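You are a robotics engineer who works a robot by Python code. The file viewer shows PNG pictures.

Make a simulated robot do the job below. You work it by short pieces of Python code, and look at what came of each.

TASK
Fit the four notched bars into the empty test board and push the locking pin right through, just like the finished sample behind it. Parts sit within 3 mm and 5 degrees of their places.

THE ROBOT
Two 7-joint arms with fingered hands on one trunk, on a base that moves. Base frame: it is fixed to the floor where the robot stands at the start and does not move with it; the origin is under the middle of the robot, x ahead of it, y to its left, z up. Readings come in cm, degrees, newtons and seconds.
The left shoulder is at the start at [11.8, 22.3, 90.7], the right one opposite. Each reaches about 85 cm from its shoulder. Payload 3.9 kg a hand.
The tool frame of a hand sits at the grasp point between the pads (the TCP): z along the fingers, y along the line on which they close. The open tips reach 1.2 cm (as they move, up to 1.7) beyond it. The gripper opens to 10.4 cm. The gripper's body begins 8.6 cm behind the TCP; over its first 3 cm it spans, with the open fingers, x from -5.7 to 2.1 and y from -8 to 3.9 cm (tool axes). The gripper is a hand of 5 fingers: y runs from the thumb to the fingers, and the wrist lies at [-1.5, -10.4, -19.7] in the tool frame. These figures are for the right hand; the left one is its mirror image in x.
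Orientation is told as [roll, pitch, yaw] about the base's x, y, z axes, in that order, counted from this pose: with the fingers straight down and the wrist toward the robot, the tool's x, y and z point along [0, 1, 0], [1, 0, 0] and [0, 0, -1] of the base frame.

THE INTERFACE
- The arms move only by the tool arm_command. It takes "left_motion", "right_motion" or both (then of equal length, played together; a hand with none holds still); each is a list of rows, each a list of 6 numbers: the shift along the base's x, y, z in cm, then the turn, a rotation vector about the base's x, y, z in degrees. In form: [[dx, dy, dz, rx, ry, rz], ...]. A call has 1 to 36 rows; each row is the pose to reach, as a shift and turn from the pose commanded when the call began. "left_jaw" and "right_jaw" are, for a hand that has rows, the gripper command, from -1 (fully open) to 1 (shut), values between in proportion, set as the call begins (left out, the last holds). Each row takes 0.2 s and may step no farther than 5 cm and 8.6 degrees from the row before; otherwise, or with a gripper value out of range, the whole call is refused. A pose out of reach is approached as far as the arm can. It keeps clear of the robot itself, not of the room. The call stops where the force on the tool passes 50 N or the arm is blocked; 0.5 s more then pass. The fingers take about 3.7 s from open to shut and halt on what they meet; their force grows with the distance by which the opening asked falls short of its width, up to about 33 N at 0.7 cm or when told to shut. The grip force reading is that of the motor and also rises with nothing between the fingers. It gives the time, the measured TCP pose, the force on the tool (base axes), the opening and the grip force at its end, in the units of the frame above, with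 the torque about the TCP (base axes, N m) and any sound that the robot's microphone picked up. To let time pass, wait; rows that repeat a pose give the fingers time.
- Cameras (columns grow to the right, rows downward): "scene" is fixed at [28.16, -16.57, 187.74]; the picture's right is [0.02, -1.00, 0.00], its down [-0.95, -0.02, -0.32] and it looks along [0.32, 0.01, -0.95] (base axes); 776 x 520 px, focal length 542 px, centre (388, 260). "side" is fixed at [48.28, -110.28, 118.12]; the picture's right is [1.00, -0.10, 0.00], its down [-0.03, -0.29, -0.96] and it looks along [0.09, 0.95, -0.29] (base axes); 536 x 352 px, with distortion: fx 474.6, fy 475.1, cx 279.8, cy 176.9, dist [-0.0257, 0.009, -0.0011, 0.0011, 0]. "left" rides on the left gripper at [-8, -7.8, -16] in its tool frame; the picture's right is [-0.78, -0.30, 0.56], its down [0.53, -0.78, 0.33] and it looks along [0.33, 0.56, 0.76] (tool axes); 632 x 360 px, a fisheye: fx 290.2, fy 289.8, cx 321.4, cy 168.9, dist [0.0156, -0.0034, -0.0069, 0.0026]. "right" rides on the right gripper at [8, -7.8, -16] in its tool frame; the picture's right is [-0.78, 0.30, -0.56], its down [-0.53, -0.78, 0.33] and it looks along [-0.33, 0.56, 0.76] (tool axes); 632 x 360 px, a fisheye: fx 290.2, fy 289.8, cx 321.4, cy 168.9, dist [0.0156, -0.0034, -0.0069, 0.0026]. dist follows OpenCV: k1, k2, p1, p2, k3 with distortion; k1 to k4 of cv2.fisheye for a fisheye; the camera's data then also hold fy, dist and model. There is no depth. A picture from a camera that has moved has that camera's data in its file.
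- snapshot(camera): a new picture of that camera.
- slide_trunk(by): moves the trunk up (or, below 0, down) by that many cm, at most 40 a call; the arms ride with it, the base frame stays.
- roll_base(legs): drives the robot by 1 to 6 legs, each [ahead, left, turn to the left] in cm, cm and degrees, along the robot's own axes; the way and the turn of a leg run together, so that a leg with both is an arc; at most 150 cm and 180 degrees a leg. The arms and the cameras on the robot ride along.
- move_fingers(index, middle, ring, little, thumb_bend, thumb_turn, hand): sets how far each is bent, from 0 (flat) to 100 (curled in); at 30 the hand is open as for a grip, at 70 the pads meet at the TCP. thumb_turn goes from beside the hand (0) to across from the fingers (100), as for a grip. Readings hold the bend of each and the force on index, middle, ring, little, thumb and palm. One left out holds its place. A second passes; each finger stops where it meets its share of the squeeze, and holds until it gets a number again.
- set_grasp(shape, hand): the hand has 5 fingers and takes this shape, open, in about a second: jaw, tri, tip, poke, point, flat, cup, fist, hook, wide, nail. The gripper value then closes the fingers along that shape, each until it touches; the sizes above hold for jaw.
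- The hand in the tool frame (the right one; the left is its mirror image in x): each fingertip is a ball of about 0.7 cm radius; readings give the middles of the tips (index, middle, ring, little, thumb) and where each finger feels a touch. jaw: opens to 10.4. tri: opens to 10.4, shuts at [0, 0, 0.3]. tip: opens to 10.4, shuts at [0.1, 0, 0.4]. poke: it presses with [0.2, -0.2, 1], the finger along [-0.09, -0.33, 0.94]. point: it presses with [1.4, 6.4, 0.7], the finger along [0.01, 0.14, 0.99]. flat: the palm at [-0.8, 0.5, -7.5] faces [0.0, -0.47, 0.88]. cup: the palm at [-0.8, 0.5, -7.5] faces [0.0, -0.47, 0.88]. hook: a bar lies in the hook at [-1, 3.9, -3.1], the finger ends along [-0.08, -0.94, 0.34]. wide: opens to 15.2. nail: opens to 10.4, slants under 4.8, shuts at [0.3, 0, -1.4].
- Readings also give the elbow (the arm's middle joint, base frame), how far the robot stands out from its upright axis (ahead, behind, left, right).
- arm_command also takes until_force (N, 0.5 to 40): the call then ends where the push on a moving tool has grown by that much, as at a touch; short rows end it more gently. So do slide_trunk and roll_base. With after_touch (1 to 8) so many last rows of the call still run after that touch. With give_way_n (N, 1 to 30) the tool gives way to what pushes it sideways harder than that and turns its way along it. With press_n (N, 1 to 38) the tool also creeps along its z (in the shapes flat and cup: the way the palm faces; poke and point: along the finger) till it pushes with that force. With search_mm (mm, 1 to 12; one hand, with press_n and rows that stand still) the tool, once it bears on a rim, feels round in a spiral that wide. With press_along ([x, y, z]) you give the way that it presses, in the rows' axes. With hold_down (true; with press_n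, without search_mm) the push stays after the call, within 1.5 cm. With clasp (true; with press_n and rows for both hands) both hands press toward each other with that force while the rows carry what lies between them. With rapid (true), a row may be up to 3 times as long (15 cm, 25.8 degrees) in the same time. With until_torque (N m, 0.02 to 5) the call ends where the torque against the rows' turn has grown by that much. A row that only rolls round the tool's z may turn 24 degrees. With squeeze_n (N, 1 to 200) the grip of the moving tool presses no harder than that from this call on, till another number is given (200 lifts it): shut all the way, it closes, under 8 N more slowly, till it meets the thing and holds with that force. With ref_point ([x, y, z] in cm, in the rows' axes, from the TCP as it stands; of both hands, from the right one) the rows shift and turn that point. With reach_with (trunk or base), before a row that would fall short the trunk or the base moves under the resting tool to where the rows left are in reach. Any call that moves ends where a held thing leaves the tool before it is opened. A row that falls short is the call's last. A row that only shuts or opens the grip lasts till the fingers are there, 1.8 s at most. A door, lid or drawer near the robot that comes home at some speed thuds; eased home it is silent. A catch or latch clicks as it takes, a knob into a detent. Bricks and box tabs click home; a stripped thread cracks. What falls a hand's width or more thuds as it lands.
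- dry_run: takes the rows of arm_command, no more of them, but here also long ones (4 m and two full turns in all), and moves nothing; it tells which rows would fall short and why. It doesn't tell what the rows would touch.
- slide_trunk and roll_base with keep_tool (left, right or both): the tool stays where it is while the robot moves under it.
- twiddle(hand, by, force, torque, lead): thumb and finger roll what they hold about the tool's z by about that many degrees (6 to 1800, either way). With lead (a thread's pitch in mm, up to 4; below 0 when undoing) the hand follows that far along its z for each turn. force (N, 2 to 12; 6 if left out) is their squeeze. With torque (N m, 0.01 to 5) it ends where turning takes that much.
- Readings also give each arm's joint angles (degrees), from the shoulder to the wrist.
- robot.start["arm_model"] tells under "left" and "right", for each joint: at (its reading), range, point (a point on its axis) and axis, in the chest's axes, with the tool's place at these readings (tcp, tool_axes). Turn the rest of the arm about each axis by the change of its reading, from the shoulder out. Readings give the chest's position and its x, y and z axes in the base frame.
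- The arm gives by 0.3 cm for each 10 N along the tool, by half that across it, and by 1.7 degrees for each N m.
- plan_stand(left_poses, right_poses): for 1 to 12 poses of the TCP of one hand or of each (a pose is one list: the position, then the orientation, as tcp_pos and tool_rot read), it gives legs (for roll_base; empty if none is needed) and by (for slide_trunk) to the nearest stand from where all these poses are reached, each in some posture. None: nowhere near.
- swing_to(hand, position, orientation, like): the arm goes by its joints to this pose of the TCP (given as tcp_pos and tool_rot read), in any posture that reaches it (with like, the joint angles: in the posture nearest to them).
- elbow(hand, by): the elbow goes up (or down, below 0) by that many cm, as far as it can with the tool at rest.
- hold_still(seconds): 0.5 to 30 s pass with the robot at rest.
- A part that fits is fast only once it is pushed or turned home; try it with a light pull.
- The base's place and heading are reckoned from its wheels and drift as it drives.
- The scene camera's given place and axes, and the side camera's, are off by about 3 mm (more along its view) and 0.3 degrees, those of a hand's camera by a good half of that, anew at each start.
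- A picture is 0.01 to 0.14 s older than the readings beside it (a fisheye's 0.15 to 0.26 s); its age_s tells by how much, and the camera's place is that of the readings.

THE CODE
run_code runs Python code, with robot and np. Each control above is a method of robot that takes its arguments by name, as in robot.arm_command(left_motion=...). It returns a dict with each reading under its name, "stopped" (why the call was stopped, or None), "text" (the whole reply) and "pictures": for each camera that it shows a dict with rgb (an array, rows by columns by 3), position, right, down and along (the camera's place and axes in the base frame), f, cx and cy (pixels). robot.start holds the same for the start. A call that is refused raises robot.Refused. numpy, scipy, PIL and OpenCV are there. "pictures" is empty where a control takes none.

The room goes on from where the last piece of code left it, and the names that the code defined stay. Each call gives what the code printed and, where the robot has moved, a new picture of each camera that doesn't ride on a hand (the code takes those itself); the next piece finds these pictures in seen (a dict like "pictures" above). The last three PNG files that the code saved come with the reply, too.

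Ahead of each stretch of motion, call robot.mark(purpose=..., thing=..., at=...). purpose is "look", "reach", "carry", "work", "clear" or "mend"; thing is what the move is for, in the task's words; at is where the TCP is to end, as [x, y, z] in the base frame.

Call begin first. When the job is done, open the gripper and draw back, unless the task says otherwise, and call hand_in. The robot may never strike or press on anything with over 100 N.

Request:
begin()

```text
The code runs in /workdir/runs/start0.
clock: 0.0
left_tcp_pos: [48.19, 1.0, 109.96]
left_tool_rot: [0.1, 0.1, 0.0]
left_wrist_force: [-0.3, 0.3, 0.5]
left_ft_torque: [0.03, 0.0, 0.01]
left_grip_width: 10.39
left_grip_force: 0.1
left_shape: jaw
left_bend: [30.0, 30.0, 30.0, 30.0, 30.0, 97.0]
left_finger forces: [0.0, 0.0, 0.0, 0.1, 0.1, 0.0]
left_fingertips: [[-0.61, 5.75, 0.33], [1.07, 5.9, 0.35], [2.83, 6.05, -0.01], [4.3, 5.66, -1.92], [0.02, -5.88, 0.27]]
left_joint angles: [152.7, 12.0, -65.6, 80.2, 88.9, -115.2, 68.6]
left_elbow: [35.98, 27.42, 112.24]
right_tcp_pos: [35.7, -35.73, 110.45]
right_tool_rot: [-0.1, 0.0, 0.0]
right_wrist_force: [0.1, -0.7, -0.5]
right_ft_torque: [0.01, -0.03, 0.01]
right_grip_width: 10.38
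right_grip_force: 0.0
right_shape: jaw
right_bend: [30.0, 30.0, 30.0, 30.0, 30.0, 97.0]
right_finger forces: [0.0, 0.0, 0.0, 0.0, 0.0, 0.1]
right_fingertips: [[0.63, 5.76, 0.29], [-1.05, 5.91, 0.4], [-2.77, 5.88, 0.05], [-4.27, 5.73, -1.91], [0.02, -5.92, 0.23]]
right_joint angles: [47.9, 129.0, 26.0, 98.2, 129.3, -93.6, 22.6]
right_elbow: [4.49, -47.34, 110.91]
trunk travel left (down, up): [-5.8, 33.3]
robot x, y, heading: [0.09, 0.12, -0.1]
stands out: [55.9, 45.6, 34.7, 55.2]
chest position: [8.25, -0.12, 92.16]
chest axes: [[0.9238, 0.0006, -0.3829], [0.0, 1.0, 0.0015], [0.3829, -0.0014, 0.9238]]
at 0 s; pictures: scene, side
```

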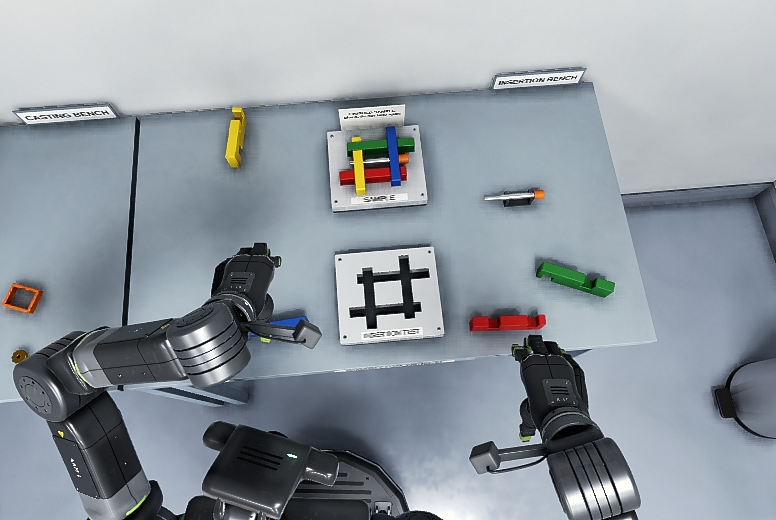

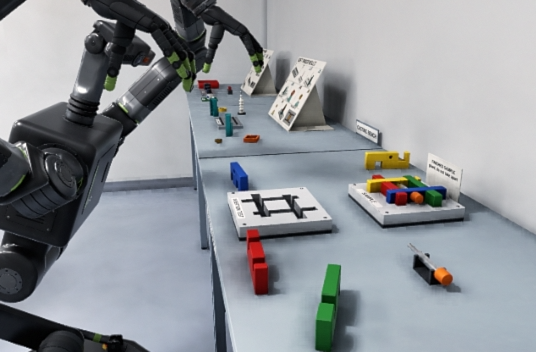

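```python
import cv2, json
from PIL import Image
print(robot.start.keys())
P={}
for c in ['scene','side','left','right']:
    r=robot.snapshot(camera=c)
    P[c]=r['pictures'][c]
    print(c,{k:(v if k!='rgb' else v.shape) for k,v in P[c].items()})
def crop(p,x0,y0,x1,y1,s,name):
    im=p['rgb'] if isinstance(p,dict) else p
    c=im[y0:y1,x0:x1]
    c=cv2.resize(c,None,fx=s,fy=s,interpolation=cv2.INTER_CUBIC)
    Image.fromarray(c).save(name)
crop(P['scene'],310,90,450,230,7,'a.png')
crop(P['left'],0,0,632,360,2,'b.png')
crop(P['right'],0,0,632,360,2,'c.png')
print(robot.start['arm_model'])
```

```text
dict_keys(['stopped', 'text', 'clock', 'left_tcp_pos', 'left_tool_rot', 'left_wrist_force', 'left_ft_torque', 'left_grip_width', 'left_grip_force', 'left_shape', 'left_bend', 'left_finger forces', 'left_fingertips', 'left_joint angles', 'left_elbow', 'right_tcp_pos', 'right_tool_rot', 'right_wrist_force', 'right_ft_torque', 'right_grip_width', 'right_grip_force', 'right_shape', 'right_bend', 'right_finger forces', 'right_fingertips', 'right_joint angles', 'right_elbow', 'trunk travel left (down, up)', 'robot x, y, heading', 'stands out', 'chest position', 'chest axes', 'pictures', 'arm_model'])
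scene {'position': array([ 28.16, -16.57, 187.74]), 'right': array([ 0.0196, -0.9998,  0.    ]), 'down': array([-0.9468, -0.0186, -0.3214]), 'along': array([ 0.3213,  0.0063, -0.9469]), 'f': 542.2, 'cx': 388.0, 'cy': 260.0, 'age_s': 0.11, 'rgb': (520, 776, 3)}
side {'position': array([  48.28, -110.28,  118.12]), 'right': array([ 0.9952, -0.0979,  0.    ]), 'down': array([-0.0289, -0.2934, -0.9555]), 'along': array([ 0.0936,  0.951 , -0.2948]), 'f': 474.6, 'cx': 279.8, 'cy': 176.9, 'fy': 475.1, 'dist': array([-0.0257,  0.009 , -0.0011,  0.0011,  0.    ]), 'model': 'radial', 'age_s': 0.076, 'rgb': (352, 536, 3)}
left {'position': array([ 40.5 ,  -7.15, 125.77]), 'right': array([-0.2972, -0.7759, -0.5565]), 'down': array([-0.7773,  0.535 , -0.3309]), 'along': array([ 0.5544,  0.3341, -0.7622]), 'f': 290.2, 'cx': 321.4, 'cy': 168.9, 'fy': 289.8, 'dist': array([ 0.0156, -0.0034, -0.0069,  0.0026]), 'model': 'fisheye', 'age_s': 0.229, 'rgb': (360, 632, 3)}
right {'position': array([ 28.05, -27.68, 126.41]), 'right': array([ 0.2963, -0.776 ,  0.5567]), 'down': array([-0.7767, -0.535 , -0.3323]), 'along': array([ 0.5558, -0.3339, -0.7613]), 'f': 290.2, 'cx': 321.4, 'cy': 168.9, 'fy': 289.8, 'dist': array([ 0.0156, -0.0034, -0.0069,  0.0026]), 'model': 'fisheye', 'age_s': 0.221, 'rgb': (360, 632, 3)}
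{'left': {'at': [152.72, 12.03, -65.59, 80.17, 88.91, -115.24, 68.61], 'range': [[-66.0, 170.0], [-23.0, 147.0], [-147.0, 147.0], [2.0, 144.0], [-164.0, 164.0], [-115.0, 115.0], [-172.0, 172.0]], 'point': [[3.81, 15.49, -0.01], [3.82, 22.44, -0.02], [8.21, 24.5, 8.53], [17.88, 27.52, 29.19], [16.91, 20.1, 35.64], [12.78, 2.8, 45.97], [17.52, 2.8, 43.18]], 'axis': [[-0.0006, -1.0, 0.0014], [-0.8897, 0.0012, 0.4565], [-0.4466, -0.2094, -0.8699], [0.8492, -0.4052, -0.3385], [0.2012, 0.8411, -0.5021], [-0.4719, -0.3659, -0.8021], [-0.8622, 0.0016, 0.5066]], 'slides': [False, False, False, False, False, False, False], 'tcp': [29.99, 1.26, 31.76], 'tool_axes': [[0.0007, 1.0, -0.0019], [0.9234, 0.0001, 0.3837], [0.3837, -0.002, -0.9234]]}, 'right': {'at': [47.9, 129.0, 26.02, 98.24, 129.28, -93.64, 22.62], 'range': [[-66.0, 170.0], [-23.0, 147.0], [-147.0, 147.0], [2.0, 144.0], [-164.0, 164.0], [-115.0, 115.0], [-172.0, 172.0]], 'point': [[3.79, -15.22, 0.03], [3.79, -22.17, 0.04], [-0.81, -29.8, 4.19], [-10.85, -47.04, 15.66], [-7.7, -44.77, 24.75], [0.76, -36.84, 41.73], [5.51, -36.85, 38.95]], 'axis': [[-0.0006, -1.0, 0.0014], [-0.669, -0.0007, -0.7432], [-0.4682, -0.7762, 0.4222], [-0.8122, 0.5663, 0.1404], [0.4115, 0.3855, 0.8259], [0.1941, -0.9224, 0.3339], [0.8626, -0.0016, -0.506]], 'slides': [False, False, False, False, False, False, False], 'tcp': [17.99, -35.38, 27.53], 'tool_axes': [[0.0006, 1.0, -0.0022], [0.9232, 0.0003, 0.3844], [0.3844, -0.0023, -0.9232]]}}
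at 0 s; pictures: a.png, b.png, c.png
```

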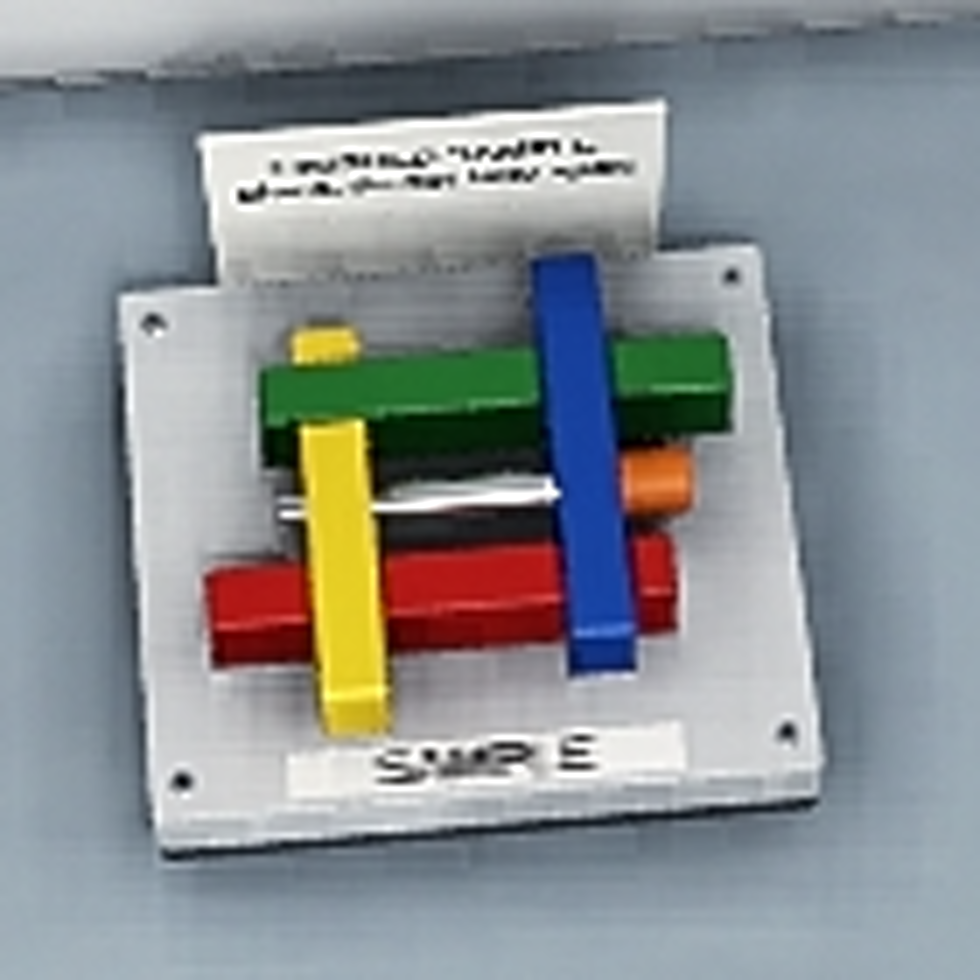

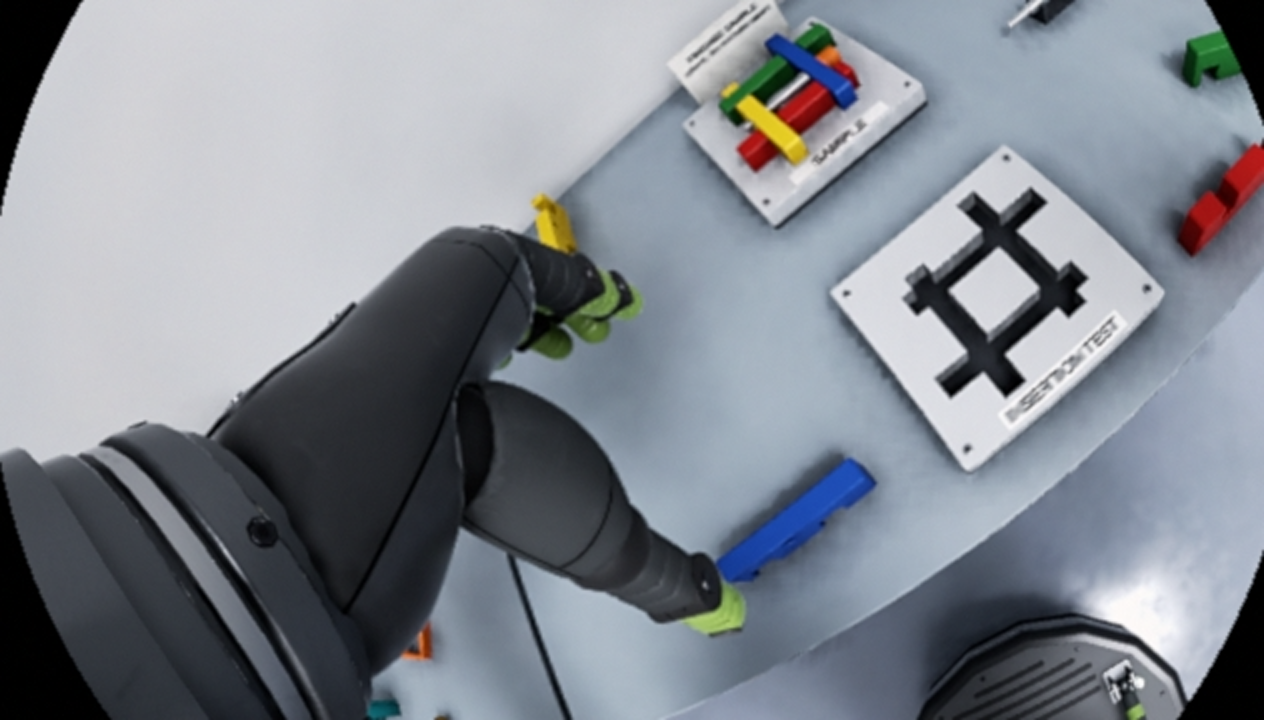

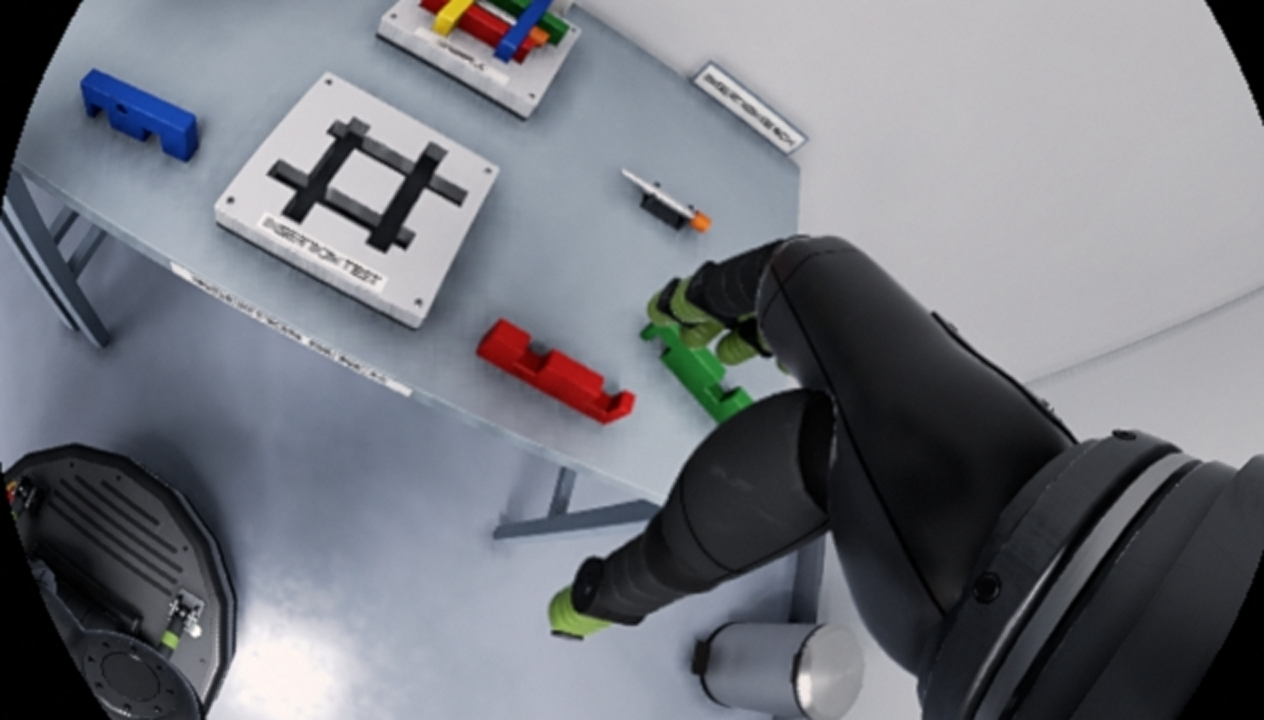

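```python
def snap(c,n=6):
    ims=[];
    for i in range(n):
        p=robot.snapshot(camera=c)['pictures'][c]; ims.append(p['rgb'].astype(np.float32))
    p=dict(p); p['rgb']=np.clip(np.mean(ims,0)+.5,0,255).astype(np.uint8); p['std']=float(np.std(ims,0).mean())
    return p
P0={c:snap(c,8) for c in ['scene','side','left','right']}
print([P0[c]['std'] for c in P0])
def crop(p,x0,y0,x1,y1,s,name=None,grid=10,gam=1.0):
    im=p['rgb'] if isinstance(p,dict) else p
    c=im[y0:y1,x0:x1]
    if gam!=1: c=(255*(c/255.)**gam).astype(np.uint8)
    c=cv2.resize(c,None,fx=s,fy=s,interpolation=cv2.INTER_CUBIC).copy()
    if grid:
        for x in range((x0+grid-1)//grid*grid,x1,grid):
            X=int((x-x0+.5)*s); cv2.line(c,(X,0),(X,8),(255,0,255),1); cv2.putText(c,str(x),(X-12,20),0,0.4,(255,0,255),1)
        for y in range((y0+grid-1)//grid*grid,y1,grid):
            Y=int((y-y0+.5)*s); cv2.line(c,(0,Y),(8,Y),(255,0,255),1); cv2.putText(c,str(y),(10,Y+4),0,0.4,(255,0,255),1)
    if name: Image.fromarray(c).save(name)
    return c
crop(P0['side'],340,135,480,235,9,'a.png')
crop(P0['side'],210,150,360,352,6,'b.png')
crop(P0['side'],395,230,475,300,12,'c.png')
```

```text
[0.6897531747817993, 0.6986345052719116, 4.196592807769775, 8.518667221069336]
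at 0 s; pictures: a.png, b.png, c.png
```

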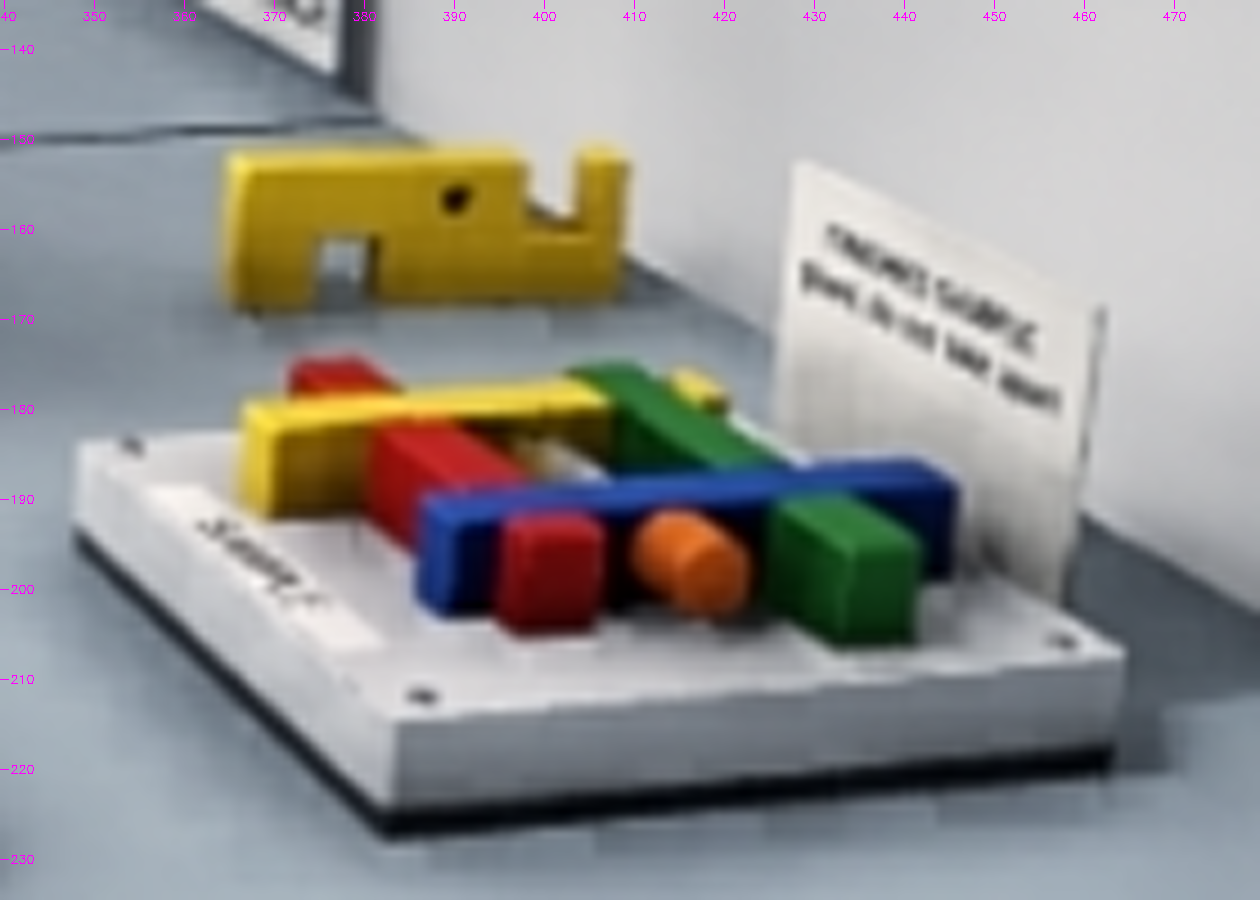

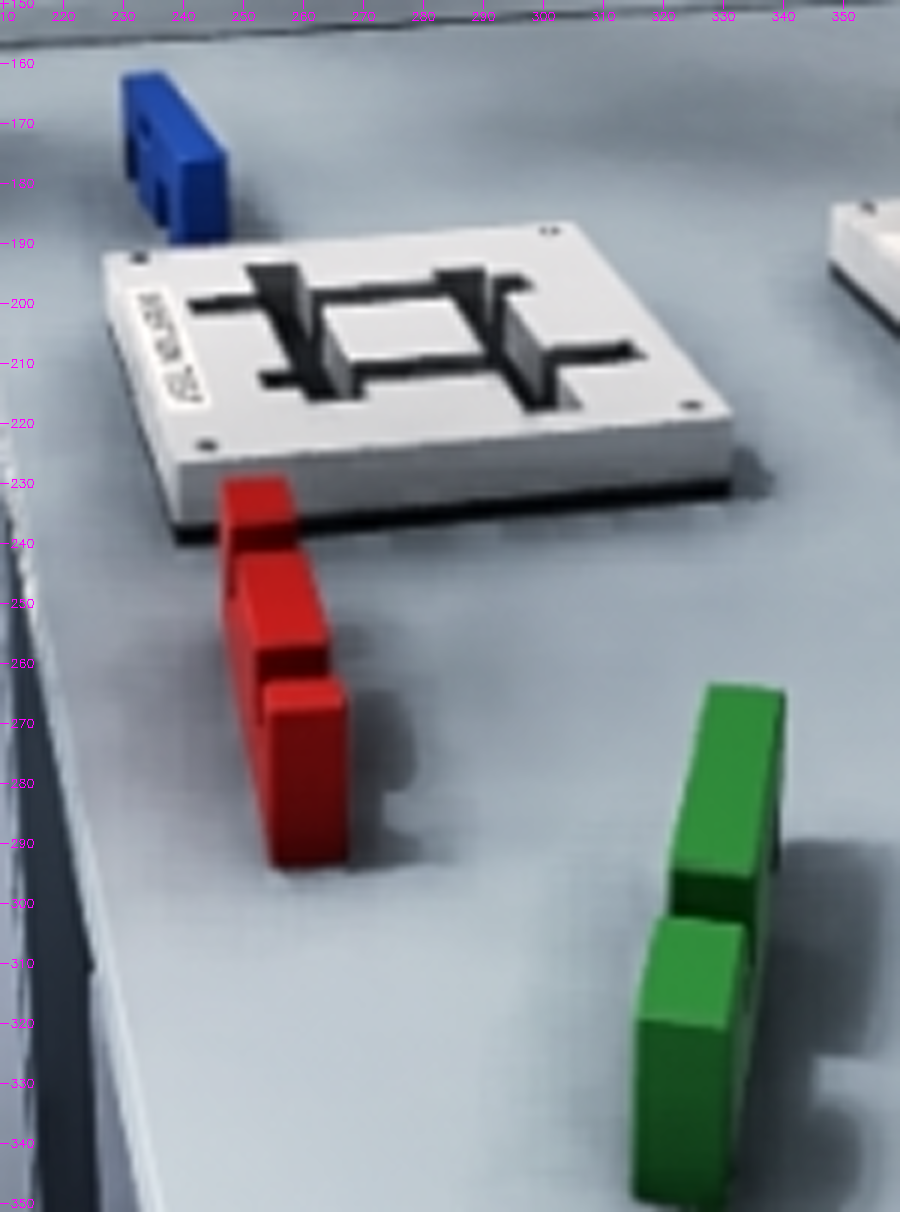

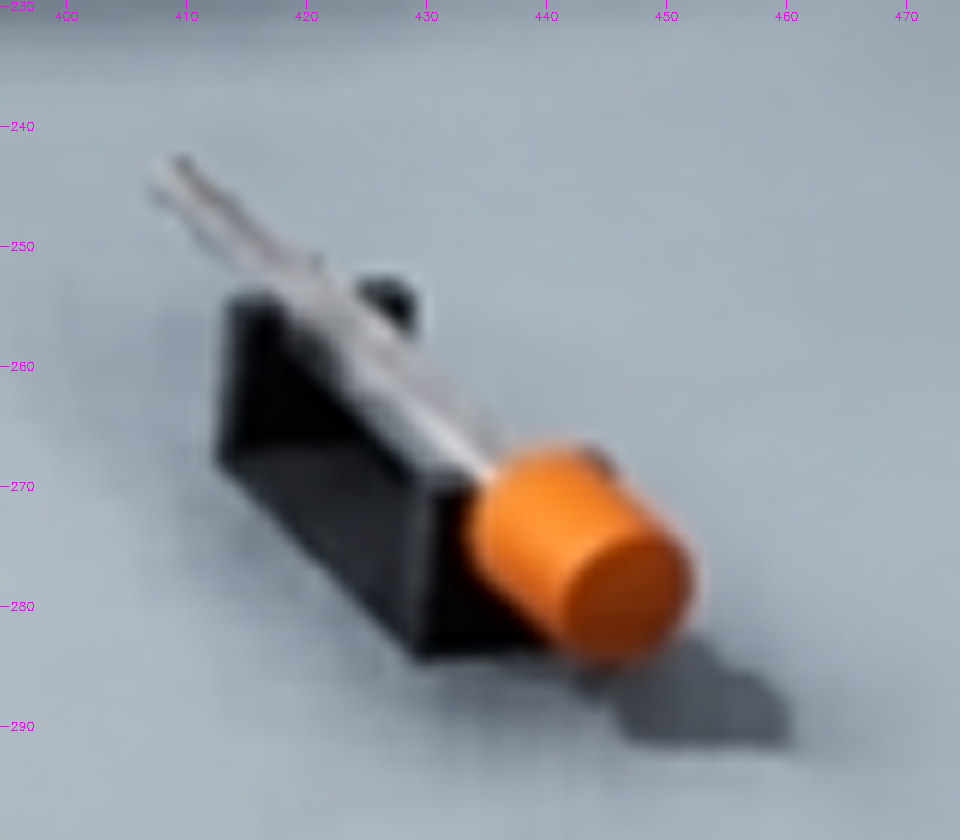

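```python
crop(P0['scene'],325,235,455,355,9,'a.png')
crop(P0['scene'],460,175,630,345,7,'b.png')
crop(P0['scene'],205,95,445,225,6,'c.png')
```

```text
at 0 s; pictures: a.png, b.png, c.png
```

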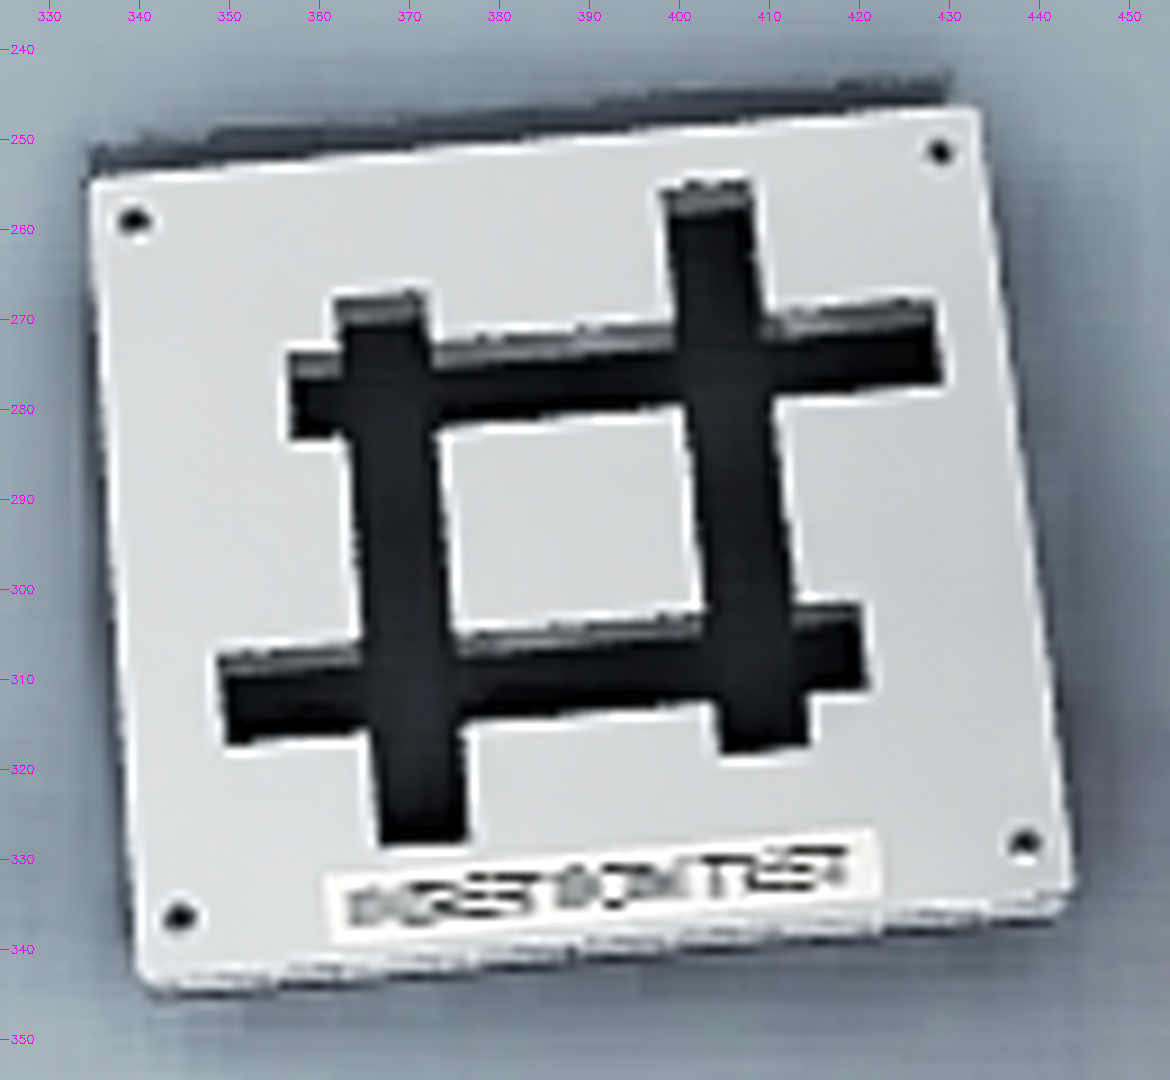

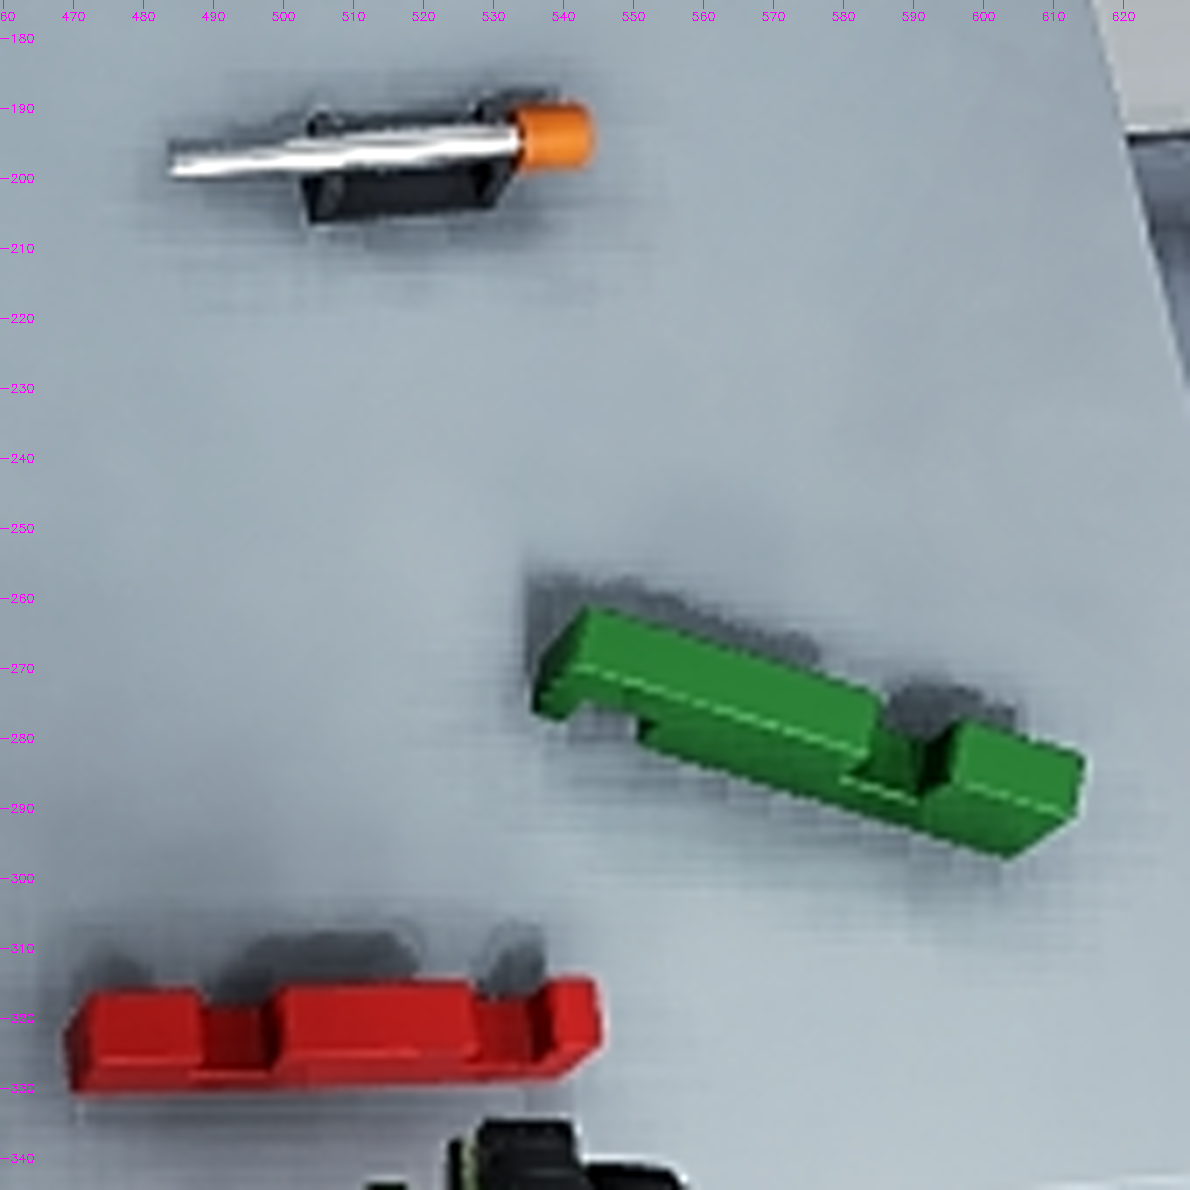

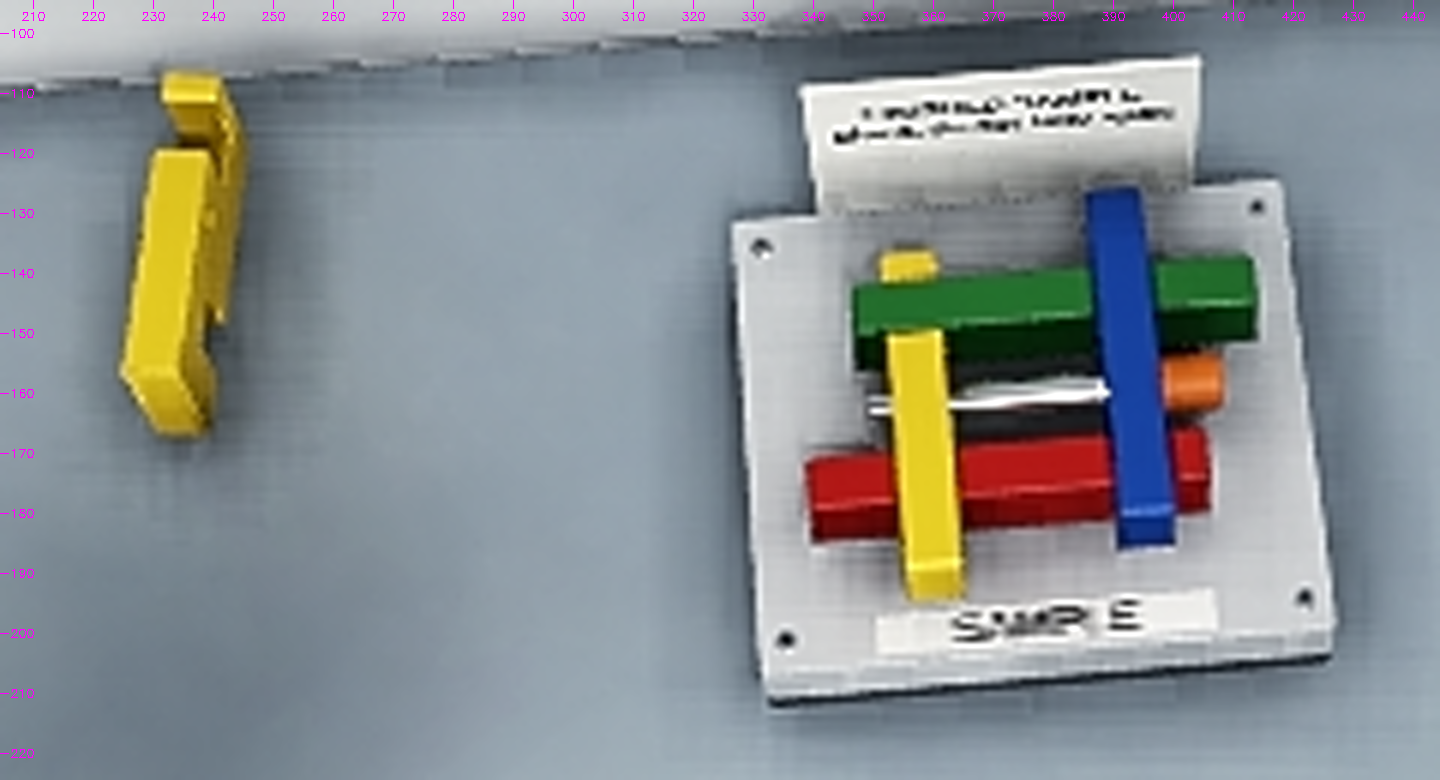

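```python
crop(P0['right'],30,20,260,175,6,'a.png')
crop(P0['right'],225,70,400,225,7,'b.png')
crop(P0['left'],350,60,632,300,5,'c.png')
```

```text
at 0 s; pictures: a.png, b.png, c.png
```

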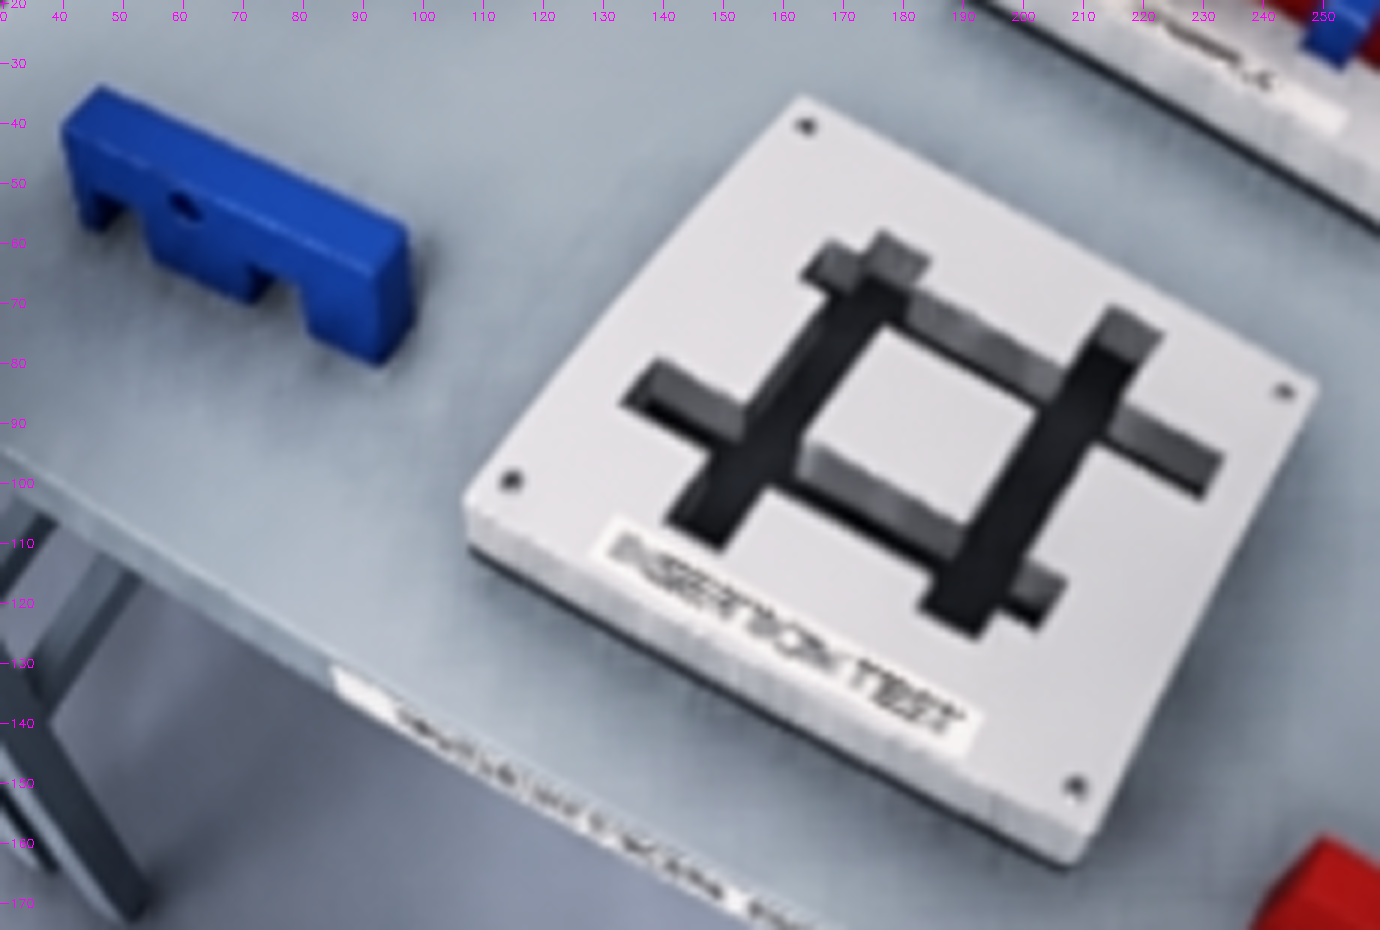

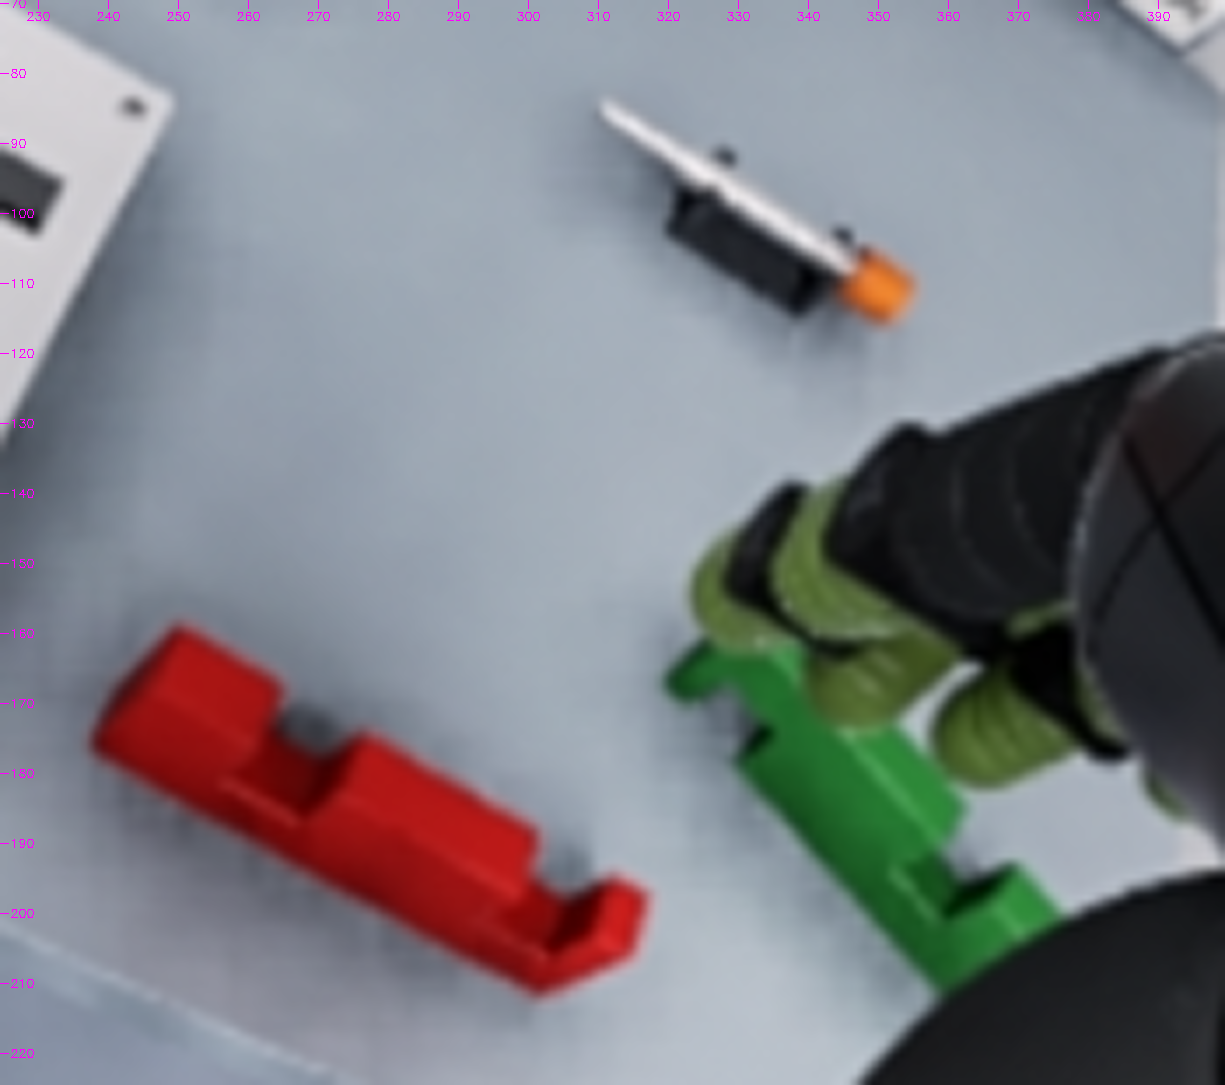

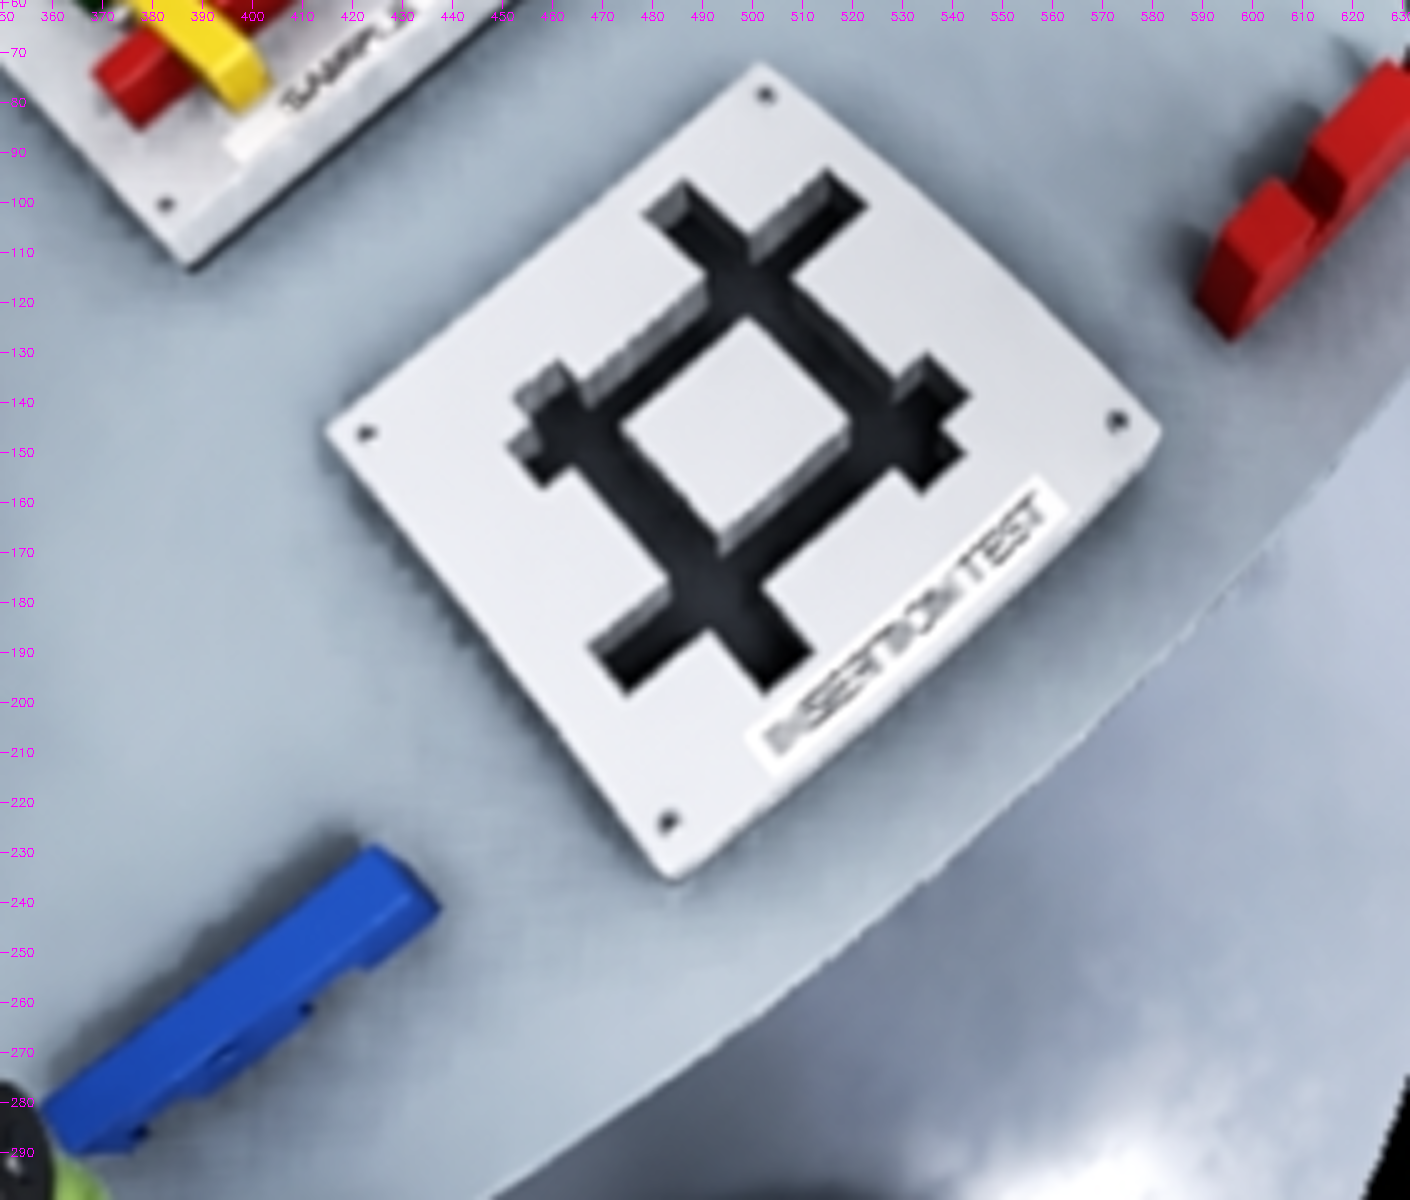

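```python
from scipy.spatial.transform import Rotation as Rot
from scipy.optimize import least_squares
np.set_printoptions(precision=2,suppress=True,linewidth=150)
def camR(p):
    R=np.array([p['right'],p['down'],p['along']],float)
    u,s,vt=np.linalg.svd(R); return u@vt
def corr(p,d):
    # d: 6 (translation in camera axes, rotation in camera axes (deg))
    R=camR(p); C=np.array(p['position'],float)
    if d is not None:
        C=C+R.T@d[:3]; R=Rot.from_rotvec(np.radians(d[3:6])).as_matrix()@R
    return R,C
def proj(p,X,d=None):
    R,C=corr(p,d); X=np.atleast_2d(X); Y=(X-C)@R.T
    f=p['f']; fy=p.get('fy',f); m=p.get('model')
    if m=='fisheye':
        r=np.hypot(Y[:,0],Y[:,1])+1e-12; th=np.arctan2(r,Y[:,2]); k=p['dist']
        td=th*(1+k[0]*th**2+k[1]*th**4+k[2]*th**6+k[3]*th**8)
        x=Y[:,0]/r*td; y=Y[:,1]/r*td
    else:
        x=Y[:,0]/Y[:,2]; y=Y[:,1]/Y[:,2]
        if m=='radial':
            k1,k2,p1,p2,k3=p['dist']; r2=x*x+y*y; a=1+k1*r2+k2*r2**2+k3*r2**3
            x,y=x*a+2*p1*x*y+p2*(r2+2*x*x), y*a+p1*(r2+2*y*y)+2*p2*x*y
    return np.c_[f*x+p['cx']-0.5,fy*y+p['cy']-0.5]
def ray(p,uv,d=None):
    R,C=corr(p,d); f=p['f']; fy=p.get('fy',f); m=p.get('model')
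    K=np.array([[f,0,p['cx']-0.5],[0,fy,p['cy']-0.5],[0,0,1]]); pt=np.array([[uv]],float)
    if m=='fisheye': n=cv2.fisheye.undistortPoints(pt,K,np.array(p['dist'],float))[0,0]
    elif m=='radial': n=cv2.undistortPoints(pt,K,np.array(p['dist'],float))[0,0]
    else: n=np.array([(uv[0]-K[0,2])/f,(uv[1]-K[1,2])/fy])
    v=R.T@np.array([n[0],n[1],1]); return C,v/np.linalg.norm(v)
def onz(p,uv,z,d=None):
    C,v=ray(p,uv,d); return C+v*(z-C[2])/v[2]
def tri(obs):
    A=np.zeros((3,3));b=np.zeros(3)
    for o in obs:
        C,v=ray(*o); M=np.eye(3)-np.outer(v,v); A+=M; b+=M@C
    X=np.linalg.solve(A,b)
    return X,[ (proj(o[0],X,o[2] if len(o)>2 else None)[0]-o[1]).round(1) for o in obs]
def U(x0,y0,s): return lambda X,Y: np.array([x0+X/s-.5,y0+Y/s-.5])
sc=U(325,235,9); sd=U(210,150,6); rt=U(30,20,6); lf=U(350,60,5)
scr={'FL':dict(scene=sc(134,220),side=sd(549,231),right=rt(806,125),left=lf(366,433)),
'FR':dict(scene=sc(939,152),side=sd(692,405),right=rt(1284,391),left=lf(766,94)),
'NR':dict(scene=sc(1024,842),side=sd(207,445),right=rt(1076,786),left=lf(1118,420)),
'NL':dict(scene=sc(179,917),side=sd(139,258),right=rt(511,481),left=lf(668,821))}
sc2=U(205,95,6); sd2=U(340,135,9); sc3=U(460,175,7); rt2=U(225,70,7); sd3=U(395,230,12)
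scr.update({'sNL':dict(scene=sc2(786,639),side=sd2(131,445),left=lf(166,204)),
'sNR':dict(scene=sc2(1304,597),side=sd2(422,696)),'sFR':dict(scene=sc2(1257,206),side=sd2(1061,641)),
'red top far left':dict(scene=sc3(92,991),side=sd(287,477),right=rt2(180,622)),
'red top far right':dict(scene=sc3(594,978),side=sd(348,706),right=rt2(649,893)),
'red bot near right':dict(scene=sc3(556,1080),side=sd(272,869),right=rt2(540,997)),
'red bot near left':dict(scene=sc3(70,1094),right=rt2(90,745),left=lf(1230,342)),
'green top far right':dict(scene=sc3(1087,758),side=sd(727,1028)),
'green top far left':dict(scene=sc3(590,605),side=sd(785,690)),
'green bot near right':dict(scene=sc3(1010,860),side=sd(633,1198)),
'blue top far left':dict(right=rt(102,85),left=lf(40,1108),side=sd(163,71)),
'blue top far right':dict(right=rt(408,226),left=lf(375,843),side=sd(227,158)),
'blue bot near right':dict(right=rt(380,367),left=lf(442,908)),
'yel top near right':dict(scene=sc2(178,368),side=sd2(248,166)),
'yel top far right':dict(scene=sc2(220,73),side=sd2(630,153)),
'yel bot near right':dict(scene=sc2(205,437),side=sd2(243,310)),
'pin tip':dict(scene=sc3(168,160),side=sd3(165,170),right=rt2(602,106)),
'pin head end':dict(scene=sc3(590,134),side=sd3(628,598)),
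})
for k,o in scr.items():
    X,e=tri([(P0[c],uv) for c,uv in o.items()]); print(k,X,e)
```

```text
FL [63.64 -6.61 82.94] [array([2.8, 0.1]), array([0.4, 0.3]), array([-1.6, -1.2]), array([-0.9,  0.8])]
FR [ 65.63 -24.88  83.06] [array([ 2.8, -0.1]), array([-0.2, -0.1]), array([-1.5, -0.8]), array([-1.1,  0.7])]
NR [ 49.75 -26.65  83.09] [array([ 2.9, -0.1]), array([-0.1, -0.4]), array([-1.9, -0.6]), array([-1.4,  0.6])]
NL [47.76 -8.37 82.96] [array([ 3., -0.]), array([0.2, 0.3]), array([-2.1, -1.1]), array([-1.5,  0.6])]
sNL [76.52 -5.   83.07] [array([1.8, 0.1]), array([-0.1, -0.1]), array([-1.7,  1. ])]
sNR [ 78.69 -22.91  82.82] [array([ 0. , -0.2]), array([-0.2,  0.1])]
sFR [ 94.6  -21.17  82.88] [array([ 0.1, -0.2]), array([-0.2,  0.1])]
red top far left [ 51.97 -33.04  84.59] [array([ 2.1, -0.3]), array([-0.1, -0. ]), array([-2.2, -0.9])]
red top far right [ 52.7  -46.99  84.51] [array([ 2. , -0.7]), array([-0.3, -0.5]), array([-2.1, -0.3])]
red bot near right [ 50.73 -47.04  80.05] [array([ 2.2, -0.6]), array([-0.3, -0.4]), array([-2.3, -0.5])]
red bot near left [ 49.73 -32.96  81.07] [array([ 2.5, -0.1]), array([-2.3, -1.4]), array([-0.1,  0.2])]
green top far right [ 59.35 -61.14  84.24] [array([ 0. , -0.3]), array([-0.5,  0.2])]
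green top far left [ 63.61 -47.31  84.44] [array([ 0. , -0.4]), array([-0.5,  0.2])]
green bot near right [ 57.58 -60.46  79.74] [array([-0. , -0.6]), array([-0.9,  0.3])]
blue top far left [48.9  11.55 84.76] [array([-1.6, -0.8]), array([ 1.3, -1.7]), array([-0. ,  0.4])]
blue top far right [51.33 -1.05 84.6 ] [array([-0.8, -0.2]), array([ 0.5, -0.8]), array([0.1, 0.1])]
blue bot near right [49.64 -1.24 79.69] [array([-0.5,  0.2]), array([ 0. , -0.6])]
yel top near right [85.93 17.47 84.73] [array([-0. ,  0.1]), array([ 0.1, -0. ])]
yel top far right [98.23 17.23 84.88] [array([ 0. , -0.2]), array([-0.2,  0.1])]
yel bot near right [85.97 17.76 79.85] [array([ 0.1, -0.6]), array([-0.4,  0.2])]
pin tip [ 78.36 -36.64  82.16] [array([2.4, 0.3]), array([0.1, 0.2]), array([-1.7, -1.5])]
pin head end [ 79.72 -49.16  82.03] [array([ 0.1, -0.4]), array([-0.6,  0.2])]
at 0 s; pictures: none, as the robot has not moved
```

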